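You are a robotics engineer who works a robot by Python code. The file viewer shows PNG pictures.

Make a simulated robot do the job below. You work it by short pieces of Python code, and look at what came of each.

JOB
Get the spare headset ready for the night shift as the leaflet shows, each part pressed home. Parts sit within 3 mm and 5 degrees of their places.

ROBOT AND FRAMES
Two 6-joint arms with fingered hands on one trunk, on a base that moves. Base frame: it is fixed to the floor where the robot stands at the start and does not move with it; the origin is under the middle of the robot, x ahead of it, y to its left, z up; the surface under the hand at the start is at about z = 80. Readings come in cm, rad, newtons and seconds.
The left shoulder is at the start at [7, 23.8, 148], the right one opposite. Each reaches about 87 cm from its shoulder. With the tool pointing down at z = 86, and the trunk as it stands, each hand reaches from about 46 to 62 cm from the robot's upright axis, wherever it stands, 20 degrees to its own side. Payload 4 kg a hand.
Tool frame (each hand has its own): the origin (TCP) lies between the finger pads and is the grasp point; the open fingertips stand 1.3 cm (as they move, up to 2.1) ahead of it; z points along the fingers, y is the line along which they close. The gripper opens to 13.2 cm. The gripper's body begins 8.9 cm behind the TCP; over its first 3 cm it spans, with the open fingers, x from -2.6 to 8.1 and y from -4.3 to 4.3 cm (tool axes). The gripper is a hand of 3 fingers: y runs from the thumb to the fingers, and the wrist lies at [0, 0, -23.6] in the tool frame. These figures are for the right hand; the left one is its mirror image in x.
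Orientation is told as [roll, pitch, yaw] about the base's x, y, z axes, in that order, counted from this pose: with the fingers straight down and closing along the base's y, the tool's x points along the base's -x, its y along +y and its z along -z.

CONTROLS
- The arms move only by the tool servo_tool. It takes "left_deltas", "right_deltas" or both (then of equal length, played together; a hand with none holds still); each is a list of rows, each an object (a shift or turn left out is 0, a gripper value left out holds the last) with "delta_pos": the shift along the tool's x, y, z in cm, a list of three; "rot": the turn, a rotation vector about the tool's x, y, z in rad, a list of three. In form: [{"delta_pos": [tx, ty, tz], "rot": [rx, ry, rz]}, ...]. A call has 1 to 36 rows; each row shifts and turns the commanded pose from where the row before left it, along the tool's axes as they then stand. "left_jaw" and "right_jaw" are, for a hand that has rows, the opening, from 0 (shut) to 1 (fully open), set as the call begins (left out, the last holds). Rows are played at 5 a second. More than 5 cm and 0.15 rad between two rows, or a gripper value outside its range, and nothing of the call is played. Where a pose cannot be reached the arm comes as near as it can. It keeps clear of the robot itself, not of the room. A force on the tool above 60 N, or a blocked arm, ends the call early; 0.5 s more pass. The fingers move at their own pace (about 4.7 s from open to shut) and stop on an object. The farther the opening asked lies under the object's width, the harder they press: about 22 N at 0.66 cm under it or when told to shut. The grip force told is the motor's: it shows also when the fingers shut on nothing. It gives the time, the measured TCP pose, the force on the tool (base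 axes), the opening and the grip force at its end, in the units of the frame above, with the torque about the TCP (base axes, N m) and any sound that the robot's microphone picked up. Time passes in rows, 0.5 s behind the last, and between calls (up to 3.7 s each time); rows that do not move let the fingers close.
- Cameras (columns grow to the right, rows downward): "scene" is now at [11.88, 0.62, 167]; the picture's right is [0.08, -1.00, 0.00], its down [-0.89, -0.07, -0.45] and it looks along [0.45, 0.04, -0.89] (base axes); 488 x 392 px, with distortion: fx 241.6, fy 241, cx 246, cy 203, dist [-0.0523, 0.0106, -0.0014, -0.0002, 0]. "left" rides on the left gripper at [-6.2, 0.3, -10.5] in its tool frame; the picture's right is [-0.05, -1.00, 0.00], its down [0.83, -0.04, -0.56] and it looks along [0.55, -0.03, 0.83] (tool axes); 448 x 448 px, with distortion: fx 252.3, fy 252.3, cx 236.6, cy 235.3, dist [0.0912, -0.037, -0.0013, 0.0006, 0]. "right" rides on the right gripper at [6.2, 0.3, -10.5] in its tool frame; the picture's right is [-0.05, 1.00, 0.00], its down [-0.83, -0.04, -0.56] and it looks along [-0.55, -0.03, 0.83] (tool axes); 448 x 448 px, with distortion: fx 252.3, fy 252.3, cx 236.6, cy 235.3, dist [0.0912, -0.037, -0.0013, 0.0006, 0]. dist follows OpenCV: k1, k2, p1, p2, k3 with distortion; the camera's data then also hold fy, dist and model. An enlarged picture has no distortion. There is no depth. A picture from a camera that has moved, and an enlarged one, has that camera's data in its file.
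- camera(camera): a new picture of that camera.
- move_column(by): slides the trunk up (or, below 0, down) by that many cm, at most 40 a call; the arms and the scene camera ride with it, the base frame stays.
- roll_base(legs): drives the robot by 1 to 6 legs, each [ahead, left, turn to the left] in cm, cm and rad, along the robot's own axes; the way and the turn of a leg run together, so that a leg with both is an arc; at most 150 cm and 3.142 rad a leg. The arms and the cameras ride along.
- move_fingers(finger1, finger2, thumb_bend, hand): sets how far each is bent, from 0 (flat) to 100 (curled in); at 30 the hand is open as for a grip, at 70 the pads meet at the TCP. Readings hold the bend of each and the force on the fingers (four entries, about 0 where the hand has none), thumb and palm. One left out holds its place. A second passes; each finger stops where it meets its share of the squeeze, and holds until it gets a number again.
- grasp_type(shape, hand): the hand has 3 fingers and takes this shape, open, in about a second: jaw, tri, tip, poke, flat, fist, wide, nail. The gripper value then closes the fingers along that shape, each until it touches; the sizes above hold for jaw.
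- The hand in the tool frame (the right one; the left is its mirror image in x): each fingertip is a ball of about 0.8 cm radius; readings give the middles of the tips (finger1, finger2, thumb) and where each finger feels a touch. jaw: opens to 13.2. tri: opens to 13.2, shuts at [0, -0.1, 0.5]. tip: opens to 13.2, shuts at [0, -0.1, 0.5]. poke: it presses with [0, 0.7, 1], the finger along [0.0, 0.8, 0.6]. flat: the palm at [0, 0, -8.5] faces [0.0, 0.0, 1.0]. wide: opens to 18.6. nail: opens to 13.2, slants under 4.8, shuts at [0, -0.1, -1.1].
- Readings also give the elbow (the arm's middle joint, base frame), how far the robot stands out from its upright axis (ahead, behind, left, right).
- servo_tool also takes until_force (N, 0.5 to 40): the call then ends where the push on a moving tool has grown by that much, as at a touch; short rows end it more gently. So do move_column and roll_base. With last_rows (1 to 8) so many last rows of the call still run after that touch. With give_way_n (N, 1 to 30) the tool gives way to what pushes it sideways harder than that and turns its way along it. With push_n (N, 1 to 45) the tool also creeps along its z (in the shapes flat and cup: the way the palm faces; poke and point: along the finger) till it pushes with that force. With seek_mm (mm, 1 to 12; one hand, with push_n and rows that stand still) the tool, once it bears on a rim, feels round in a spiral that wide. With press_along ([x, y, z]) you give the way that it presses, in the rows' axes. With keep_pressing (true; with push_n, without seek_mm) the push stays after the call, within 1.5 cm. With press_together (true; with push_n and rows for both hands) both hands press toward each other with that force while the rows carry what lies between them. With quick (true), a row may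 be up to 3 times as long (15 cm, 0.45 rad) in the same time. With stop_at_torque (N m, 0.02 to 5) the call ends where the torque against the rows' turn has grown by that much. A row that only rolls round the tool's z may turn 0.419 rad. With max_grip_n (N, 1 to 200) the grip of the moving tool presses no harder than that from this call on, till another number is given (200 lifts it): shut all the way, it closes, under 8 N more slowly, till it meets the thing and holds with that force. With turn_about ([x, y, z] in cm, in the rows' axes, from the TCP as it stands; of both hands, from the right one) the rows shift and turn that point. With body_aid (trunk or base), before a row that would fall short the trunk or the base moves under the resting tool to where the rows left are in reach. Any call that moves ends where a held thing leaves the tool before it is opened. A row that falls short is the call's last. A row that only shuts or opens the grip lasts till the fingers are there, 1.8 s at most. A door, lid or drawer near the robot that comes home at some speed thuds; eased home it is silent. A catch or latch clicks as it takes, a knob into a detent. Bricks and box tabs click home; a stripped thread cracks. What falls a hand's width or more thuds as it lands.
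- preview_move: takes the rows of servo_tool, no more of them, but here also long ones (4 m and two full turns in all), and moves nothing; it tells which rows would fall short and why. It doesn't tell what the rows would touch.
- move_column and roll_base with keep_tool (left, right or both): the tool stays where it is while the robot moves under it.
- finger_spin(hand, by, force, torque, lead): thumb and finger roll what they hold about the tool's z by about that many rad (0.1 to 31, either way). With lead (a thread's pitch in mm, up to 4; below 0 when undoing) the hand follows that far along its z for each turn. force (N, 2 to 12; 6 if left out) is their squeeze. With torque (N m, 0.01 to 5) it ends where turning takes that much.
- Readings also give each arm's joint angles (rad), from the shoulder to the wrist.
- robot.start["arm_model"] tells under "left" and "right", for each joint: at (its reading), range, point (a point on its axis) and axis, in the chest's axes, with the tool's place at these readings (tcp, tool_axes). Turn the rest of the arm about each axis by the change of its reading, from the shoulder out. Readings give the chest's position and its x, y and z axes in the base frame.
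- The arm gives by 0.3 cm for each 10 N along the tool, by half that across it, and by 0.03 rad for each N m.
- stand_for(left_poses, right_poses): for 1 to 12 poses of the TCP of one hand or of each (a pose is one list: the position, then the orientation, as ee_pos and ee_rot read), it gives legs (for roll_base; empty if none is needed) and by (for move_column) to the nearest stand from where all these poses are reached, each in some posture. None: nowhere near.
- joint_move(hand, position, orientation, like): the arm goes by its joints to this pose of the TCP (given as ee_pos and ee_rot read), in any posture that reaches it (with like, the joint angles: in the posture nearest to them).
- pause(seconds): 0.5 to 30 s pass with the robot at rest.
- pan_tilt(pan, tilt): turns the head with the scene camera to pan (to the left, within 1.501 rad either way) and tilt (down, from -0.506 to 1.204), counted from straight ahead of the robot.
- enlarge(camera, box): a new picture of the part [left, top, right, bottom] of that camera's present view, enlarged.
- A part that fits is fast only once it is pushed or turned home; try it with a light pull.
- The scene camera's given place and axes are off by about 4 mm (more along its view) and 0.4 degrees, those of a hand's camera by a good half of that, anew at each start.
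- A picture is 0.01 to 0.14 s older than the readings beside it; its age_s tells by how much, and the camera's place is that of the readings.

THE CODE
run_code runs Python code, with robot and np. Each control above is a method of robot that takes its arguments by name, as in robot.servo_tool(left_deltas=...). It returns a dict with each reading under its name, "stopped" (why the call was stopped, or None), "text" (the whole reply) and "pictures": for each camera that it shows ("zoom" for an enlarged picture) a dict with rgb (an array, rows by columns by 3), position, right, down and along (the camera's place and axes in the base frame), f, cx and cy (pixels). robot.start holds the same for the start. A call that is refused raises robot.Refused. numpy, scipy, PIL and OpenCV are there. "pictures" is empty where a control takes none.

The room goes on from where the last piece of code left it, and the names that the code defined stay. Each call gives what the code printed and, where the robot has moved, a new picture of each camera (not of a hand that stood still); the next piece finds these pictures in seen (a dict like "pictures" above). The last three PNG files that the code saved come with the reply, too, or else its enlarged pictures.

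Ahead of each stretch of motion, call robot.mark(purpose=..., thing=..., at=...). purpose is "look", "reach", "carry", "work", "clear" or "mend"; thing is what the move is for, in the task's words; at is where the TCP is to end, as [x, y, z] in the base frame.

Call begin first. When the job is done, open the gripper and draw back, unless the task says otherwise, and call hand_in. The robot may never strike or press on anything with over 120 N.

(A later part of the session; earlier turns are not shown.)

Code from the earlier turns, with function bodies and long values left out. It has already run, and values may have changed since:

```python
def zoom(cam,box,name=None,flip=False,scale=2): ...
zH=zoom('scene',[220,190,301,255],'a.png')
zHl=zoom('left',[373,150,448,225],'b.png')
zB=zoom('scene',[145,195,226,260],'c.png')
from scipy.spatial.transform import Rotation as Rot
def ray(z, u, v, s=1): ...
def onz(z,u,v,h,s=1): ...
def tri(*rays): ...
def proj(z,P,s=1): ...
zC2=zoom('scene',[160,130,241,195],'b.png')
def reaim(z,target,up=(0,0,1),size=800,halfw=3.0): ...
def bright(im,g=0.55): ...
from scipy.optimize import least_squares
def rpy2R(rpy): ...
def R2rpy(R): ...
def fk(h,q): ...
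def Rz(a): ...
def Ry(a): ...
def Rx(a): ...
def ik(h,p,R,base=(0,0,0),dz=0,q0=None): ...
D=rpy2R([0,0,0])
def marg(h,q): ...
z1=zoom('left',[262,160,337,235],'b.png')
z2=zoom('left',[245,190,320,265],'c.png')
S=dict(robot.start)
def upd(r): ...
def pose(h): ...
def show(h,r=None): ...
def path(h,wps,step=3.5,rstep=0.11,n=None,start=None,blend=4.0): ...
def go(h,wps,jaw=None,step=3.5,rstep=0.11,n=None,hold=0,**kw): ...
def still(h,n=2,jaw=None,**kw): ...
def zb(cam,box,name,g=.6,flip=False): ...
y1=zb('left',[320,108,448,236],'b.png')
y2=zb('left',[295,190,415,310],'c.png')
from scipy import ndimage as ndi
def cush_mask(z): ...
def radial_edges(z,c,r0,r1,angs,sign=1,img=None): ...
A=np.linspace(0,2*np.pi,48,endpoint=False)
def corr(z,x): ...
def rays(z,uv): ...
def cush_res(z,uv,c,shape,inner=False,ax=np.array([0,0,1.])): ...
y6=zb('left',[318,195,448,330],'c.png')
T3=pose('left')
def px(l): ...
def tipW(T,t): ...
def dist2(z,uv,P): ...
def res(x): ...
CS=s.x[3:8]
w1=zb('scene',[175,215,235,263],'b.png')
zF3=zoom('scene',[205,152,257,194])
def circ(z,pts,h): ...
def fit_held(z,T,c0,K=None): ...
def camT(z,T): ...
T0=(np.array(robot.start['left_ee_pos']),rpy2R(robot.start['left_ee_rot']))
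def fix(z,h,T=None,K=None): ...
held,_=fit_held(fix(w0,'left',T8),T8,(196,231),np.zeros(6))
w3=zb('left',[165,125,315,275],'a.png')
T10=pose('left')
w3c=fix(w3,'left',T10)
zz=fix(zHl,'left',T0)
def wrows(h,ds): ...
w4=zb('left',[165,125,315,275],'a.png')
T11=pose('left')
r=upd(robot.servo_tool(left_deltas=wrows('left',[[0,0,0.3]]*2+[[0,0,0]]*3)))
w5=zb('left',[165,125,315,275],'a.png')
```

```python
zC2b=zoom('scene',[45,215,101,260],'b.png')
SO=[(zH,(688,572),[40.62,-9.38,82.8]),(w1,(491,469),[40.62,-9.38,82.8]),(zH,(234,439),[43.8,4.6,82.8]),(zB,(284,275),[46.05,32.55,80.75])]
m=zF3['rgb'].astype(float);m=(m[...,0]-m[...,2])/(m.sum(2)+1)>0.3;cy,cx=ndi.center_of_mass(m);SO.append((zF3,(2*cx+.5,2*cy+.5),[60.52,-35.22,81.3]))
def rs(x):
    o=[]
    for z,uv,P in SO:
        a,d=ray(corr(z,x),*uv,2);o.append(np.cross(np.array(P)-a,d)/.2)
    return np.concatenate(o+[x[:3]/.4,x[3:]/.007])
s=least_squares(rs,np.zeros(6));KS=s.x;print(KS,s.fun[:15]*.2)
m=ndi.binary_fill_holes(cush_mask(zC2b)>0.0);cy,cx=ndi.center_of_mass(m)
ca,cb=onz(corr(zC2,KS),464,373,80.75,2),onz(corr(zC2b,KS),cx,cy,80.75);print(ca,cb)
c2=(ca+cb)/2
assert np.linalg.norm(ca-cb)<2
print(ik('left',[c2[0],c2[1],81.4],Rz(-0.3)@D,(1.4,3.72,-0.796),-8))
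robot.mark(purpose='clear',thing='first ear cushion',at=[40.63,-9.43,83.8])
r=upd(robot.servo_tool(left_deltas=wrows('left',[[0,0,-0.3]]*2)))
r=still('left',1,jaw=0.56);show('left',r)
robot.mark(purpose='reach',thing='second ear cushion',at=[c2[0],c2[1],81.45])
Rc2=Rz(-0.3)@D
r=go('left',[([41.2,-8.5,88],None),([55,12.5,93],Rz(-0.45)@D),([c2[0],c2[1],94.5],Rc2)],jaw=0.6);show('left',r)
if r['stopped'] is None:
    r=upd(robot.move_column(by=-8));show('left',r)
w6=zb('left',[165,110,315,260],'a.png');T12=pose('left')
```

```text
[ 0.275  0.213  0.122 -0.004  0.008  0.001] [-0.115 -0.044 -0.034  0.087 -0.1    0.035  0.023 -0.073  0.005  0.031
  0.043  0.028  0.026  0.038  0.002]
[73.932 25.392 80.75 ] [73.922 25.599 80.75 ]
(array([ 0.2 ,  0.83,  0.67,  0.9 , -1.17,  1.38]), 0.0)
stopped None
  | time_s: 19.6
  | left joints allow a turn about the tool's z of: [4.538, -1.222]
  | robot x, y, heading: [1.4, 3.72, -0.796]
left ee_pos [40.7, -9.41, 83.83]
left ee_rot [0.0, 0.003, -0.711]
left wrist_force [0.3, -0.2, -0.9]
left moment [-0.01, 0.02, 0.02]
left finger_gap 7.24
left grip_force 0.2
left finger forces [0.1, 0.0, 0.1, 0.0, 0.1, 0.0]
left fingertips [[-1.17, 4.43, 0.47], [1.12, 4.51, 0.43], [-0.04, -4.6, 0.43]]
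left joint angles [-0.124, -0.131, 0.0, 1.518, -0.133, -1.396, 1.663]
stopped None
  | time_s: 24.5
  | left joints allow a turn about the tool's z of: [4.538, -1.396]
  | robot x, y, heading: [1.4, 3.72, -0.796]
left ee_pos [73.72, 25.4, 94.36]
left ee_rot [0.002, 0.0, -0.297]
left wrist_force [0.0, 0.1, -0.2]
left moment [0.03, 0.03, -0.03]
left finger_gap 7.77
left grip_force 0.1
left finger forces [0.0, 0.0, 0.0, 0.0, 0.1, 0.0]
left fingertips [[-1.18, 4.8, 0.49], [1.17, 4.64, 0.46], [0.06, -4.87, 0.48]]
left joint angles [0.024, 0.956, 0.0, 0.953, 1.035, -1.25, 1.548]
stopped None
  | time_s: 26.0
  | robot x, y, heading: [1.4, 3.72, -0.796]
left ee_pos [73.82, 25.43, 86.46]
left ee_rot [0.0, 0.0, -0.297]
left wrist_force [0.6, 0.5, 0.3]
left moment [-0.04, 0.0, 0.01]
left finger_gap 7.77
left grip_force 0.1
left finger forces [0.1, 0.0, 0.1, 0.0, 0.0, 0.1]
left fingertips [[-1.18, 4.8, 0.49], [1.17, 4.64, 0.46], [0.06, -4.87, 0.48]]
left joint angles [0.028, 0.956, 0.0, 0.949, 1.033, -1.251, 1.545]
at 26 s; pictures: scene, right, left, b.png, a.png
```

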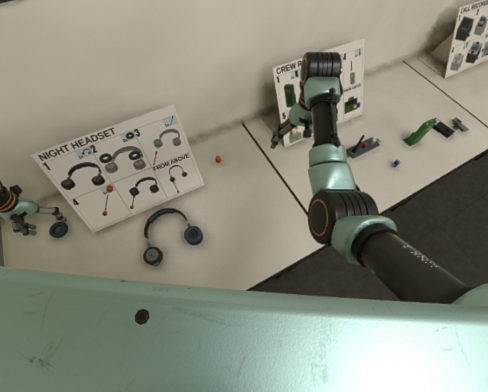

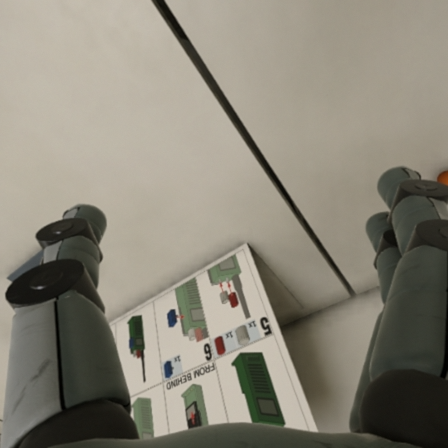

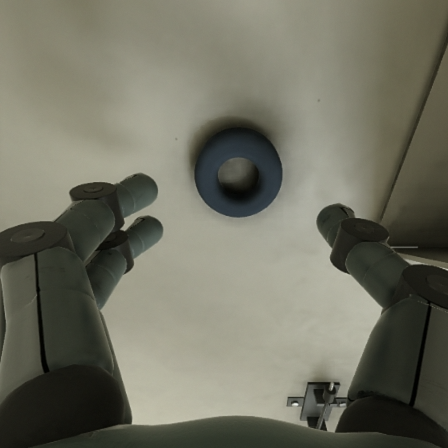

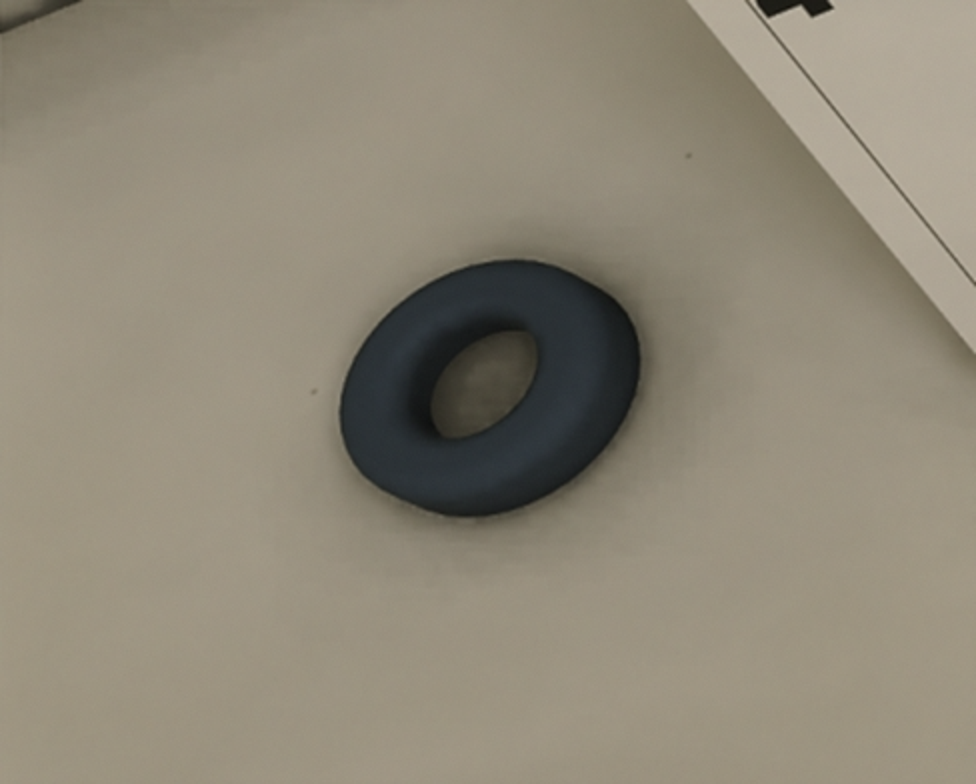

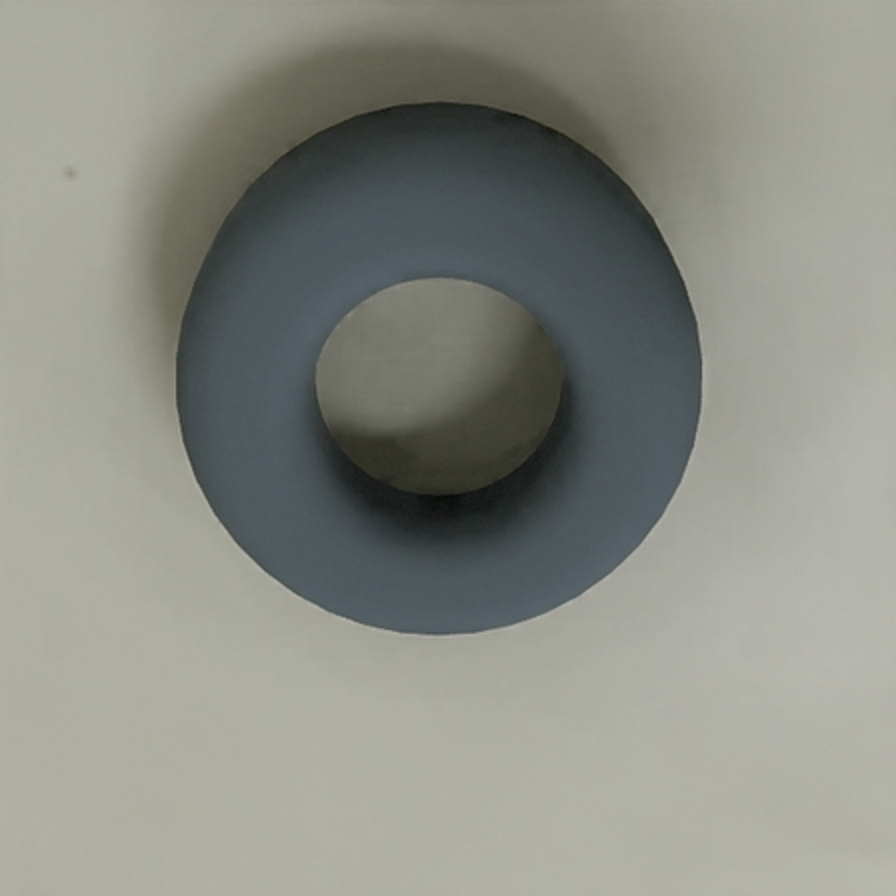

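```python
w6c=fix(w6,'left',T12)
a=radial_edges(w6,(219,184),120,145,A);b=radial_edges(w6,(220,193),45,70,A,-1)
s=least_squares(lambda x:np.r_[cush_res(w6c,a,x,CS),cush_res(w6c,b,x,CS,True)],[73.9,25.5,80],loss='soft_l1',f_scale=.02);print(s.x,np.std(s.fun),camT(w6,T12));c2=s.x
zH2=zb('scene',[130,200,220,272],'a.png')
print('cupL',onz(corr(zH2,KS),0,0,82.8,2))
def xf(p,R,bnew,ddz=0):
    bc=S['robot x, y, heading'];M=Rz(bc[2]-bnew[2])
    return M@(np.array(p,float)-[bnew[0],bnew[1],ddz])+[bc[0],bc[1],0],M@R
def longrows(h,ps):
    p,R=pose(h);rows=[]
    for pn,Rn in ps:
        rows.append(dict(delta_pos=(R.T@(pn-p)).tolist(),rot=Rot.from_matrix(R.T@Rn).as_rotvec().tolist()));p,R=np.array(pn),Rn
    return rows
def tilt(head,t,roll=0): return Rz(head)@Ry(-t)@D@Rz(roll)
th=-0.215;dv=np.array([np.cos(th),np.sin(th),0]);nv=np.array([-np.sin(th),np.cos(th),0]);up=np.array([0,0,1.])
cupL=np.array([43.8,4.6,0])
for B in [(-10,-4,0),(-10,-5.5,0),(-9,1,-0.12)]:
    print(B)
    Lp=[(cupL+up*88,Rz(th)@D),(cupL+up*81.6,Rz(th)@D),([40,22.5,88],Rz(th+1.57)@D),([40,22.5,82.4],Rz(th+np.pi)@D),(cupL-12.5*dv+up*84,Rz(th+np.pi)@D),(cupL-9.5*dv+up*81.6,Rz(th+np.pi)@D)]
    Rp_=[([50,-25,100],tilt(0.6,.3)),([50,-25,100],tilt(0.6,.3)),(cupL+up*90-5*nv,tilt(th+1.57,.75))]+[(cupL+up*84.7+.5*nv,tilt(th+1.57,.75))]*3
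    q=None
    for p,R in Lp: print('  L',ik('left',p,R,B,-8))
    print('  R',ik('right',*Rp_[-1],B,-8),'foam',ik('right',[60.5,-35.2,81.7],tilt(-0.15,.72),B,-8))
    Lp2=[(p,R) for p,R in Lp];Lp2[2]=([40,22.5,88],Rz(th-1.57)@D)
    print(robot.preview_move(left_deltas=longrows('left',[xf(p,R,B) for p,R in Lp2]),right_deltas=longrows('right',[xf(p,R,B) for p,R in Rp_]))['text'])
```

```text
[73.89  25.308 79.923] 0.036328755572896373 (array([ -6.112,   0.428, -10.53 ]), array([-0.453,  0.477, -1.571]))
cupL [66.46   0.396 82.8  ]
(-10, -4, 0)
  L (array([ 0.42, -0.33,  1.17, -0.3 , -1.61,  1.48]), 0.0)
  L (array([ 0.46, -0.29,  0.91, -0.26, -1.4 ,  1.53]), 0.0)
  L (array([ 0.26,  0.07,  1.48,  0.07, -1.73,  2.92]), 0.0)
  L (array([ 0.65,  0.3 ,  0.03,  1.26, -0.89,  3.  ]), 18.51)
  L (array([-0.01, -0.38,  1.61,  2.77,  1.59,  1.34]), 0.0)
  L (array([ 0.09, -0.33,  1.41,  2.81,  1.52,  1.41]), 0.0)
  R (array([ 0.38, -0.33,  0.91,  0.46, -1.11, -3.  ]), 0.04) foam (array([ 0.57,  0.08,  0.6 , -0.04, -0.46, -1.41]), 0.0)
left hand would fall short: row 1, 2, 3, 5, 6 (row 1: the arm would meet the robot's body; short by 8.9 cm and 0.105 rad; no clear posture reaches the last pose from here; it does with the base -7.1 cm ahead and -7.1 to the left; it does with the tool turned by [-0.506, 0.122, 0.0] rad about the base axes; with body_aid the robot looks for a place from which the rows are in reach)
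right hand would fall short: row 3, 4, 5, 6 (row 3: the arm would meet the robot's body; short by 10.7 cm and 0.332 rad; the last pose is in reach with the trunk moved by -80.0 cm; with body_aid the robot looks for a place from which the rows are in reach)
left fingertips at the last pose, as now bent (base frame): [[35.4, -22.1, 81.1], [36.7, -24.1, 81.1], [44.2, -18.0, 81.2]]
right fingertips at the last pose, as now bent (base frame): [[41.1, -22.5, 83.5], [42.5, -21.6, 85.1], [49.6, -34.7, 84.4]]
(-10, -5.5, 0)
  L (array([ 0.41, -0.3 ,  1.2 , -0.27, -1.63,  1.46]), 0.0)
  L (array([ 0.45, -0.26,  0.95, -0.24, -1.41,  1.51]), 0.0)
  L (array([ 0.26,  0.11,  1.47,  0.11, -1.73,  2.91]), 0.0)
  L (array([ 0.66,  0.32,  0.03,  1.25, -0.91,  3.  ]), 18.19)
  L (array([-0.02, -0.33,  1.62,  2.81,  1.61,  1.34]), 0.0)
  L (array([ 0.09, -0.3 ,  1.43,  2.85,  1.53,  1.4 ]), 0.0)
  R (array([ 0.39, -0.35,  0.87,  0.44, -1.08, -3.  ]), 0.0) foam (array([ 0.57,  0.06,  0.61, -0.09, -0.47, -1.37]), 0.0)
left hand would fall short: row 1, 2, 3, 5, 6 (row 1: the arm would meet the robot's body; short by 7.2 cm and 0.07 rad; no clear posture reaches the last pose from here; it does with the base -7.1 cm ahead and -7.1 to the left; it does with the tool turned by [-0.14, 0.227, 0.0] rad about the base axes; with body_aid the robot looks for a place from which the rows are in reach)
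right hand would fall short: row 3, 4, 5, 6 (row 3: the arm would meet the robot's body; short by 14.2 cm and 0.454 rad; the last pose is in reach with the trunk moved by -80.0 cm; with body_aid the robot looks for a place from which the rows are in reach)
left fingertips at the last pose, as now bent (base frame): [[36.5, -21.0, 81.1], [37.7, -23.1, 81.1], [45.3, -17.0, 81.2]]
right fingertips at the last pose, as now bent (base frame): [[42.1, -21.5, 83.5], [43.6, -20.6, 85.1], [50.7, -33.7, 84.4]]
(-9, 1, -0.12)
  L (array([ 0.34, -0.32,  1.29, -0.3 , -1.65,  1.56]), 0.0)
  L (array([ 0.37, -0.28,  1.05, -0.26, -1.45,  1.61]), 0.0)
  L (array([ 0.14,  0.1 ,  1.63,  0.09, -1.77,  3.  ]), 0.98)
  L (array([-0.16, -0.4 ,  2.07, -0.69, -1.69,  3.  ]), 31.41)
  L (array([-0.08, -0.4 ,  1.67,  2.75,  1.59,  1.44]), 0.11)
  L (array([ 0.03, -0.35,  1.49,  2.79,  1.52,  1.5 ]), 0.0)
  R (array([ 0.38, -0.36,  0.92,  0.38, -1.18, -3.  ]), 1.33) foam (array([ 0.8 ,  0.05,  0.19,  0.11, -0.27, -1.66]), 0.6)
left hand would fall short: row 1, 2, 3, 5, 6 (row 1: the arm would meet the robot's body; short by 7.9 cm and 0.087 rad; no clear posture reaches the last pose from here; it does with the base -7.1 cm ahead and -7.1 to the left; it does with the tool turned by [-0.524, 0.052, 0.0] rad about the base axes; with body_aid the robot looks for a place from which the rows are in reach)
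right hand would fall short: row 3, 4, 5, 6 (row 3: the arm would meet the robot's body; short by 12.1 cm and 0.384 rad; the last pose is in reach with the trunk moved by -80.0 cm; with body_aid the robot looks for a place from which the rows are in reach)
left fingertips at the last pose, as now bent (base frame): [[34.3, -21.1, 81.1], [35.8, -23.0, 81.1], [42.6, -16.0, 81.2]]
right fingertips at the last pose, as now bent (base frame): [[40.0, -20.9, 83.5], [41.4, -19.8, 85.1], [50.0, -32.0, 84.4]]
at 26 s; pictures: scene, a.png
```

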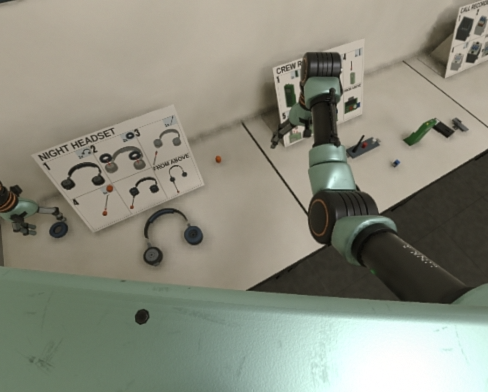

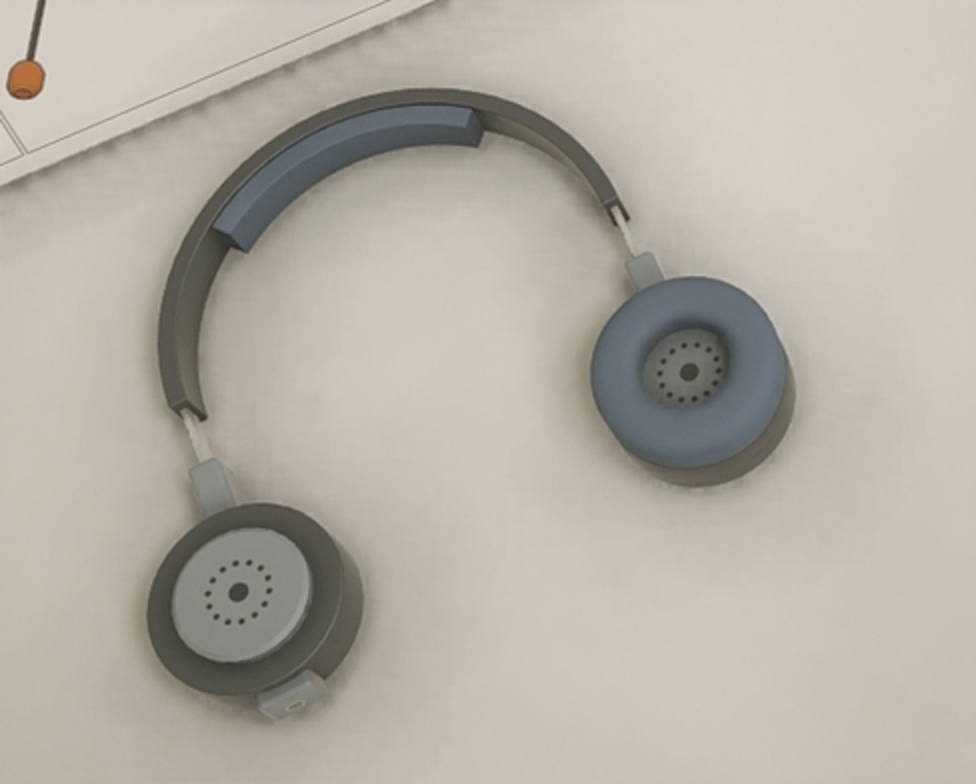

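```python
import re,time
def ok(h,p,R,B,ddz=0):
    t=robot.preview_move(**{h+'_deltas':longrows(h,[xf(p,R,B,ddz)])})['text']
    return t.startswith('every'),t
t0=time.time()
for zz_ in [74,81.6,88]:
  for x in [40,45,50,55,60]:
    lo,hi=2,26
    if not ok('left',[x,hi,zz_],D,(0,0,0))[0]: print(zz_,x,'far');continue
    for _ in range(5):
        m=(lo+hi)/2
        if ok('left',[x,m,zz_],D,(0,0,0))[0]: hi=m
        else: lo=m
    print(zz_,x,hi,ik('left',[x,hi,zz_],D,(0,0,0),-8),round(time.time()-t0))
print(onz(corr(zH2,KS),238,592,82.8,2),onz(corr(zH2,KS),689,372,82.8,2))
```

```text
74 40 16.25 (array([-0.01, -0.18,  1.33, -0.18, -1.33,  1.61]), 0.0) 1
74 45 15.5 (array([ 0.16, -0.17,  1.13, -0.17, -1.3 ,  1.65]), 0.0) 2
74 50 14.0 (array([ 0.37, -0.18,  0.83, -0.17, -1.22,  1.7 ]), 0.0) 3
74 55 17.0 (array([ 0.72, -0.11,  0.26, -0.09, -0.98,  1.69]), 0.0) 4
74 60 far
81.6 40 18.5 (array([-0.06, -0.16,  1.64, -0.16, -1.58,  1.56]), 0.0) 5
81.6 45 17.0 (array([ 0.1 , -0.17,  1.46, -0.17, -1.56,  1.59]), 0.0) 6
81.6 50 16.25 (array([ 0.27, -0.17,  1.24, -0.16, -1.51,  1.62]), 0.0) 7
81.6 55 12.5 (array([ 0.49, -0.21,  0.91, -0.19, -1.41,  1.7 ]), 0.0) 8
81.6 60 11.75 (array([ 0.89, -0.19,  0.19, -0.13, -1.09,  1.78]), 0.08) 8
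88 40 19.25 (array([-0.06, -0.17,  1.84, -0.17, -1.78,  1.52]), 0.0) 10
88 45 18.5 (array([ 0.1 , -0.16,  1.67, -0.16, -1.77,  1.56]), 0.0) 11
88 50 17.75 (array([ 0.26, -0.16,  1.46, -0.15, -1.72,  1.59]), 0.0) 12
88 55 14.75 (array([ 0.44, -0.19,  1.19, -0.17, -1.64,  1.64]), 0.0) 12
88 60 7.25 (array([ 0.72, -0.29,  0.69, -0.21, -1.44,  1.79]), 0.0) 13
[44.025  4.901 82.8  ] [40.829 -9.244 82.8  ]
at 26 s; pictures: scene
```

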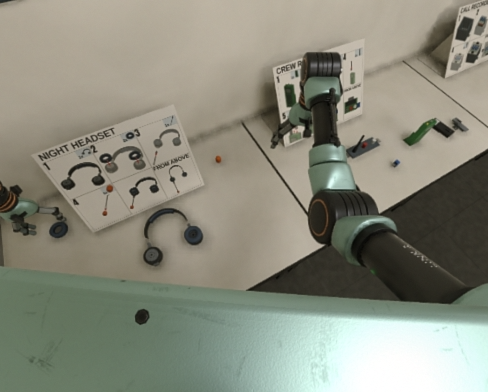

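```python
LIM=[]
for q1 in [0.3,0.4,0.5,0.6,0.7,0.8,0.9,1.0]:
    lo,hi=-0.41,-0.1
    for _ in range(6):
        m=(lo+hi)/2
        p,R=fk('left',[q1,m,0,0.85,m,-1.5,1.5])
        if ok('left',p+[0.8,0,139.5],R,(0,0,0))[0]: hi=m
        else: lo=m
    LIM.append((q1,hi))
LIM=np.array(LIM);print(LIM.T)
def mg(h,p,R,B,dz,q0=None):
    q,e=ik(h,p,R,B,dz,q0)
    return min(q[1]-np.interp(q[0],LIM[:,0],LIM[:,1]),(q[2]-0.45)/4,(2.0-abs(q[4]))/3)-e,q
def armik(h,W,B,dz):
    M=Rz(B[2]);w=M.T@(np.array(W)-[B[0],B[1],147.5+dz])-[7.34,0,0]
    if h=='right': w[1]*=-1
    w[1]-=23.75;L1,L2=32.2,31.7;d=np.linalg.norm(w)
    if d>63.8: return -(d-62)/10
    e=np.arccos((d*d-L1*L1-L2*L2)/2/L1/L2);a=L1+L2*np.cos(e);b=L2*np.sin(e)
    if abs(w[1])>a: return -1
    q2=np.arcsin(w[1]/a);q1=np.arctan2(w[0],-w[2])-np.arctan2(b,a*np.cos(q2))-0.095
    return min(q2-np.interp(q1,LIM[:,0],LIM[:,1]),(e+0.19-0.45)/4)
def wr(p,R): return np.array(p)-23.6*R[:,2]
for hd,t in [(1.57,.72),(1.75,.72),(1.57,1.0),(1.9,1.0)]:
    Rr_=tilt(th+hd,t);WR=wr(cupL+up*84.7+.5*nv,Rr_)
    WL=[cupL-12.5*dv+up*106.5,cupL-9.3*dv+up*105.2]
    out=[]
    for bt in np.arange(-0.2,0.75,0.1):
      for dz in [0,-4,-8,-14,-20,-26]:
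        for rx in np.arange(44,68,2.):
          for ry in np.arange(4,20,1.):
            b=(cupL-9.3*dv)-Rz(bt)@[rx,ry,0];B=(b[0],b[1],bt)
            out.append((min([armik('left',w,B,dz) for w in WL]+[armik('right',WR,B,dz)]),B,dz))
    out.sort(key=lambda o:-o[0]);print(hd,t)
    for dz in [0,-8,-14,-20,-26]:
        o=[o for o in out if o[2]==dz][0];print('  ',round(o[0],3),np.round(o[1],2),dz)
```

```text
[[ 0.3    0.4    0.5    0.6    0.7    0.8    0.9    1.   ]
 [-0.168 -0.192 -0.221 -0.25  -0.279 -0.303 -0.328 -0.342]]
1.57 0.72
   -0.028 [ -6.13 -27.12   0.5 ] 0
   -0.006 [-11.87 -29.12   0.5 ] -8
   0.016 [-14.9  -31.92   0.5 ] -14
   0.029 [-20.73 -26.63   0.4 ] -20
   0.039 [-23.47 -21.88   0.3 ] -26
1.75 0.72
   -0.021 [ -2.56 -31.03   0.6 ] 0
   0.009 [ -7.51 -34.42   0.6 ] -8
   0.029 [-12.67 -31.83   0.5 ] -14
   0.041 [-12.46 -37.81   0.6 ] -20
   0.059 [-16.66 -32.87   0.5 ] -26
1.57 1.0
   -0.025 [ -2.56 -31.03   0.6 ] 0
   0.011 [-10.91 -30.88   0.5 ] -8
   0.024 [-14.42 -32.79   0.5 ] -14
   0.043 [-20.34 -27.55   0.4 ] -20
   0.066 [-23.18 -22.84   0.3 ] -26
1.9 1.0
   -0.023 [  3.56 -34.04   0.7 ] 0
   0.021 [ -3.2  -38.43   0.7 ] -8
   0.034 [ -4.98 -42.54   0.7 ] -14
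   0.068 [ -9.68 -38.33   0.6 ] -20
   0.088 [-11.9  -38.63   0.6 ] -26
at 26 s; pictures: scene
```

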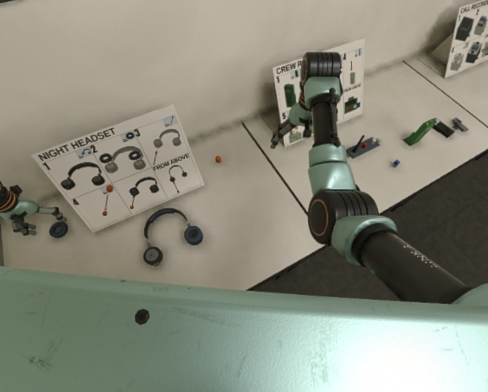

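```python
Rp=Rz(-0.3)@D
print(robot.preview_move(left_deltas=longrows('left',[(np.r_[c2[:2],81.45],Rc2),(np.array([60,18,89]),Rp),(np.array([43.9,4.7,87]),Rp),(np.array([43.9,4.7,83]),Rp)]))['text'])
robot.mark(purpose='reach',thing='second ear cushion',at=[c2[0],c2[1],81.47])
r=go('left',[([c2[0],c2[1]-0.05,81.47],Rc2)],jaw=0.52,step=1.3);show('left',r)
if r['stopped'] is None:
    r=still('left',3,jaw=0.325);show('left',r)
w7=zb('left',[170,130,320,280],'a.png');T13=pose('left')
held,e=fit_held(fix(w7,'left',T13),T13,(196,231),np.zeros(6));print(held,e)
```

```text
every row is in reach
left fingertips at the last pose, as now bent (base frame): [[46.4, 8.9, 82.4], [44.1, 9.6, 82.4], [42.4, 0.0, 82.5]]
stopped None
  | time_s: 27.5
  | left joints allow a turn about the tool's z of: [4.363, -1.571]
  | robot x, y, heading: [1.4, 3.72, -0.796]
left ee_pos [73.81, 25.21, 81.47]
left ee_rot [-0.001, 0.001, -0.298]
left wrist_force [-0.6, -0.4, 0.9]
left moment [0.09, 0.04, 0.02]
left finger_gap 6.78
left grip_force 0.1
left finger forces [0.0, 1.6, 0.0, 0.0, 0.1, 0.1]
left fingertips [[-1.2, 4.17, 0.45], [1.17, 4.21, 0.44], [-0.06, -4.3, 0.45]]
left joint angles [0.199, 0.827, 0.0, 0.681, 0.901, -1.168, 1.398]
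stopped None
  | time_s: 28.6
  | left joints allow a turn about the tool's z of: [4.363, -1.571]
  | robot x, y, heading: [1.4, 3.72, -0.796]
left ee_pos [73.84, 25.18, 81.43]
left ee_rot [0.001, 0.0, -0.296]
left wrist_force [-0.2, 0.7, 1.6]
left moment [0.06, 0.0, 0.0]
left finger_gap 4.92
left grip_force 21.9
left finger forces [12.4, 8.9, 0.1, 0.1, 19.7, 0.0]
left fingertips [[-1.24, 3.41, 0.55], [1.15, 3.13, 0.48], [0.03, -3.17, 0.34]]
left joint angles [0.202, 0.827, 0.0, 0.677, 0.899, -1.166, 1.398]
[-0.019  0.105  1.463  0.005  0.033] 3.1474653664262866
at 29 s; pictures: scene, left, a.png
```

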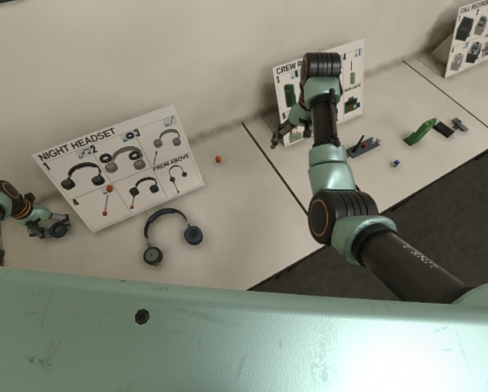

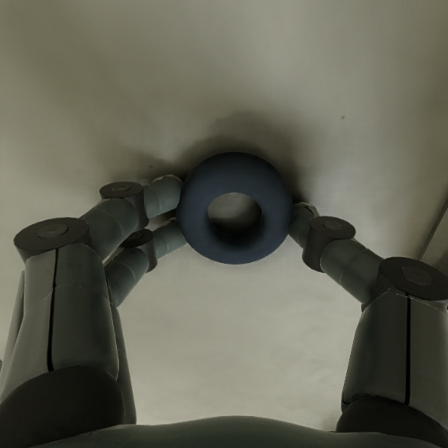

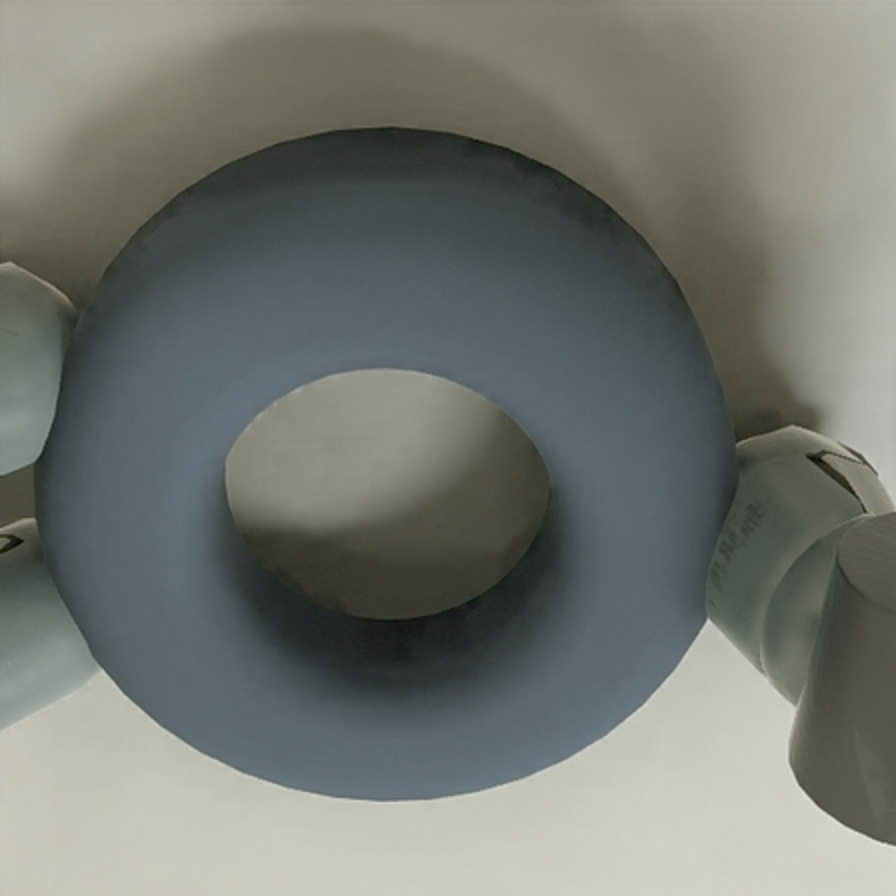

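```python
robot.mark(purpose='carry',thing='second ear cushion',at=[43.83,4.62,83.65])
r=go('left',[([72.8,25,85],None),([58,17,89],Rp),([45.3,5.9,87.3],Rp),([43.83,4.62,85.0],Rp)],hold=2);show('left',r)
w8=zb('left',[165,125,315,275],'a.png');T14=pose('left')
held,e=fit_held(fix(w8,'left',T14),T14,(208,245),np.zeros(6));print(held,e,camT(w8,T14))
```

```text
stopped None
  | time_s: 32.8
  | left joints allow a turn about the tool's z of: [5.236, -0.698]
  | robot x, y, heading: [1.4, 3.72, -0.796]
left ee_pos [43.71, 4.97, 84.92]
left ee_rot [-0.001, 0.003, -0.308]
left wrist_force [0.1, -0.5, 0.5]
left moment [-0.01, -0.02, 0.02]
left finger_gap 4.91
left grip_force 20.7
left finger forces [11.5, 9.0, 0.1, 0.0, 20.6, 0.0]
left fingertips [[-1.24, 3.41, 0.55], [1.15, 3.13, 0.48], [0.03, -3.17, 0.34]]
left joint angles [-0.431, 0.372, 0.0, 2.03, 0.339, -1.571, 2.222]
[-0.064  0.097  1.398  0.011  0.047] 5.019247427819719 (array([ -6.471,   0.264, -10.7  ]), array([-0.451,  0.476, -1.571]))
at 33 s; pictures: scene, left, a.png
```

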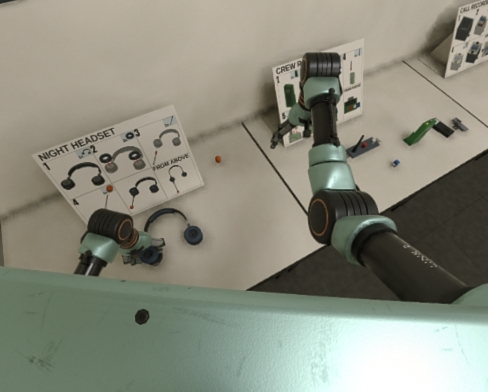

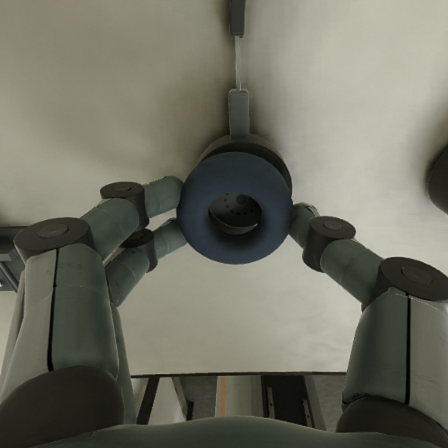

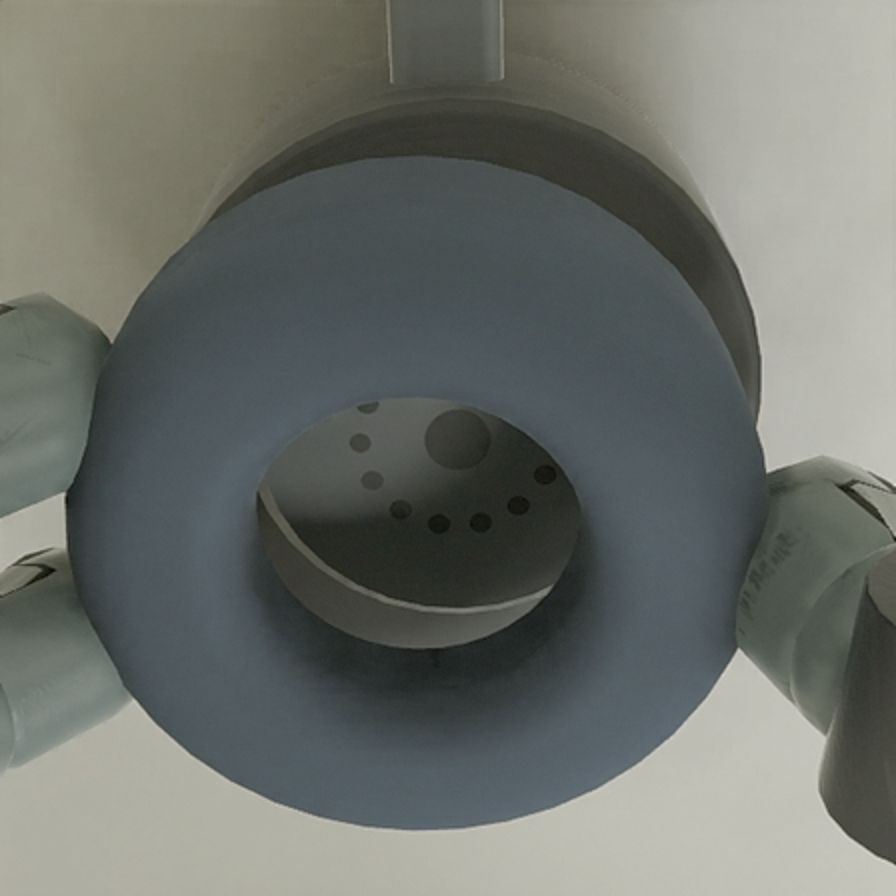

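```python
def ringpose(z,T,h,pts,r):
    zz=fix(z,h,T)
    f=lambda x:[np.linalg.norm(onz(zz,u,v,x[2],2)[:2]-x[:2])-r for u,v in pts]
    s=least_squares(f,np.r_[T[0][:2],82.5]);return s.x,T[1].T@(s.x-T[0])
w8c=fix(w8,'left',T14)
print(ringpose(w8,T14,'left',[(215,213),(270,160),(350,116),(440,100),(530,108),(610,138),(680,190),(735,275),(761,370)],2.893))
print(ringpose(w3,T10,'left',[(155,280),(200,218),(260,172),(340,138),(420,128),(500,136),(580,170),(650,222),(700,290)],2.893))
dots4=[(315,511),(324,470),(353,437),(396,418),(443,418),(487,437),(515,471),(524,512),(512,551),(482,581),(441,597),(397,597),(356,580),(327,550)]
dots3=[(334,429),(326,468),(336,506),(363,536),(402,552),(444,552),(482,537),(511,508),(522,470),(514,431)]
dots8=[(360,443),(372,480),(400,509),(439,524),(480,523),(518,505),(545,475)]
rr=circ(w3c,dots3,82.8)[0][2];print(rr)
a4=ringpose(w4,T11,'left',dots4,rr);a8=ringpose(w8,T14,'left',dots8,rr);print(a4,a8)
dot=onz(w8c,457,439,82.8,2);print(dot,T14[1].T@(dot-T14[0]))
off=dot-(T14[0]+T14[1]@[0.0,0.09,0]);off[2]=0;print(off)
assert np.linalg.norm(off)<0.7
robot.mark(purpose='work',thing='second ear cushion',at=[dot[0],dot[1],83.6])
r=upd(robot.servo_tool(left_deltas=wrows('left',[off/2+[0,0,-0.1],off/2+[0,0,-0.15],[0,0,-0.2],[0,0,-0.2]]+[[0,0,-0.15]]*11+[[0,0,0]]*2),until_force=17));show('left',r)
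w9=zb('left',[165,125,315,275],'a.png');T15=pose('left')
```

```text
(array([43.757,  4.706, 82.122]), array([-0.134, -0.235,  2.798]))
(array([40.626, -9.371, 82.099]), array([0.104, 0.048, 2.761]))
0.91
(array([40.866, -9.555, 82.768]), array([0.068, 0.087, 1.163])) (array([43.689,  4.706, 82.583]), array([-0.067, -0.256,  2.337]))
[43.802  4.685 82.8  ] [-0.18  -0.242  2.12 ]
[ 0.064 -0.371  0.   ]
stopped stopped in row 13 (left hand): the force on the tool changed by as much as was asked; the commanded pose now lies on the row's line, as far along as the tool got
  | time_s: 36.0
  | left joints allow a turn about the tool's z of: [5.061, -0.698]
  | robot x, y, heading: [1.4, 3.72, -0.796]
  | heard: snap
  | stopped in row 13 (left hand): the force on the tool changed by as much as was asked; the commanded pose now lies on the row's line, as far along as the tool got
left ee_pos [43.98, 4.44, 83.78]
left ee_rot [0.005, 0.0, -0.307]
left wrist_force [-0.5, -0.2, 3.3]
left moment [0.05, -0.04, -0.02]
left finger_gap 4.91
left grip_force 19.9
left finger forces [10.7, 9.4, 0.1, 0.1, 19.2, 0.0]
left fingertips [[-1.2, 3.3, 0.56], [1.15, 3.13, 0.48], [0.03, -3.17, 0.34]]
left joint angles [-0.414, 0.332, 0.0, 1.986, 0.297, -1.553, 2.19]
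at 36 s; pictures: scene, left, a.png
```

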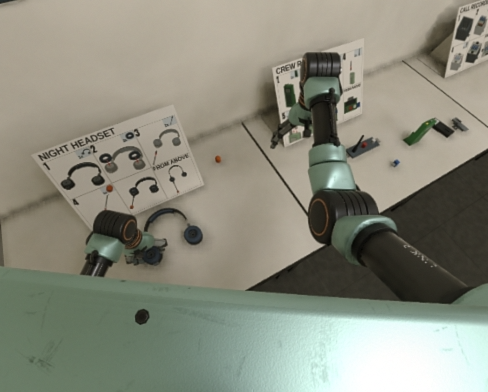

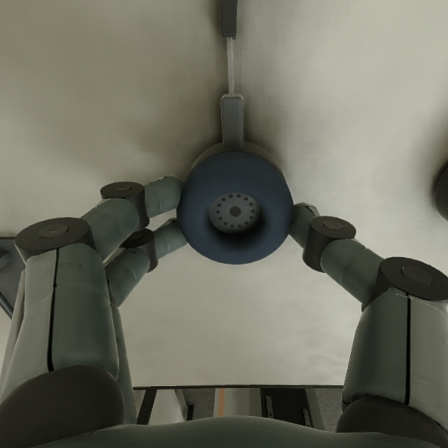

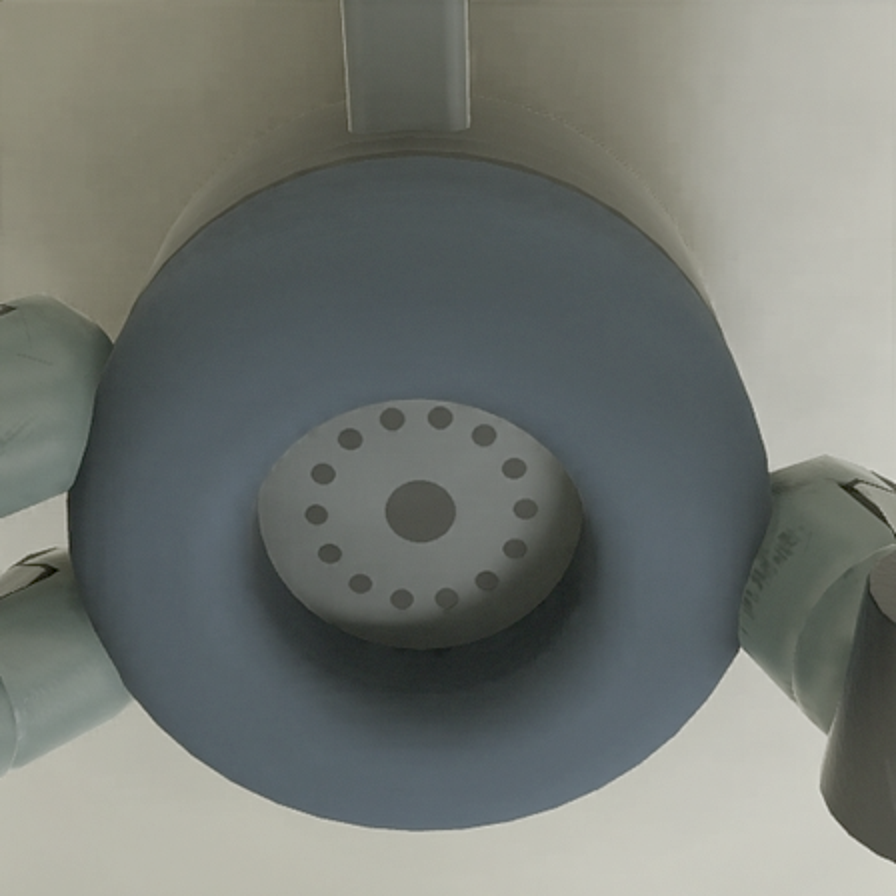

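```python
robot.mark(purpose='work',thing='second ear cushion (light pull)',at=(pose('left')[0]+[0,0,.6]).tolist())
r=upd(robot.servo_tool(left_deltas=wrows('left',[[0,0,0.3]]*2+[[0,0,0]]*3)));show('left',r);print(S.get('left_mean force'))
w10=zb('left',[165,125,315,275],'a.png')
T1=(np.array([46.04, 32.2, 88.31]),rpy2R([0.002, 0.007, -0.204]))
a1,a2,b1,b2,sB=fix(z1,'left',T0),fix(z2,'left',T0),fix(y1,'left',T1),fix(y2,'left',T1),corr(zB,KS)
print('pin tip',tri(ray(a1,551,88,2),ray(b1,693,57,2),ray(sB,641,236,2)))
print('plug face',tri(ray(a1,507,191,2),ray(b1,626,220,2),ray(sB,627,270,2)))
print('mic front',tri(ray(a2,370,598,2),ray(b2,403,668,2),ray(sB,472,627,2)))
print('mic end',tri(ray(a2,333,685,2),ray(b2,361,765,2),ray(sB,452,678,2)))
print('tab',tri(ray(a2,181,244,2),ray(b2,107,295,2),ray(fix(y6,'left',T3),153,591,2),ray(sB,415,486,2)))
print('fork',tri(ray(a1,321,421,2),ray(b1,372,578,2),ray(fix(y6,'left',T3),790,340,2)))
for h in [81.7,82,82.3]: print(h,onz(a1,507,191,h,2),onz(b1,626,220,h,2),onz(sB,627,270,h,2),onz(a2,370,598,h,2))
```

```text
stopped None
  | time_s: 37.0
  | left joints allow a turn about the tool's z of: [5.061, -0.698]
  | robot x, y, heading: [1.4, 3.72, -0.796]
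left ee_pos [43.83, 4.61, 84.42]
left ee_rot [0.0, 0.005, -0.308]
left wrist_force [0.3, 0.2, -1.2]
left moment [0.05, 0.01, -0.02]
left finger_gap 4.91
left grip_force 19.7
left finger forces [10.0, 9.4, 0.0, 0.0, 18.9, 0.1]
left fingertips [[-1.2, 3.3, 0.56], [1.15, 3.13, 0.48], [0.03, -3.17, 0.34]]
left joint angles [-0.419, 0.347, 0.0, 2.004, 0.318, -1.562, 2.201]
[0.18, 0.15, -0.97]
pin tip (array([47.884, 20.85 , 81.871]), [0.233, 0.077, 0.159])
plug face (array([46.594, 21.133, 81.93 ]), [0.207, 0.116, 0.097])
mic front (array([34.683, 23.799, 81.871]), [0.246, 0.076, 0.175])
mic end (array([33.066, 24.141, 81.869]), [0.246, 0.121, 0.127])
tab (array([39.5  , 26.985, 80.087]), [0.275, 0.082, 0.089, 0.139])
fork (array([43.156, 22.782, 81.581]), [0.181, 0.099, 0.089])
81.7 [46.609 20.882 81.7  ] [46.451 21.099 81.7  ] [46.662 21.284 81.7  ] [34.736 23.573 81.7  ]
82 [46.717 20.971 82.   ] [46.553 21.276 82.   ] [46.539 21.21  82.   ] [34.941 23.64  82.   ]
82.3 [46.826 21.059 82.3  ] [46.656 21.453 82.3  ] [46.416 21.136 82.3  ] [35.146 23.706 82.3  ]
at 37 s; pictures: scene, left, a.png
```

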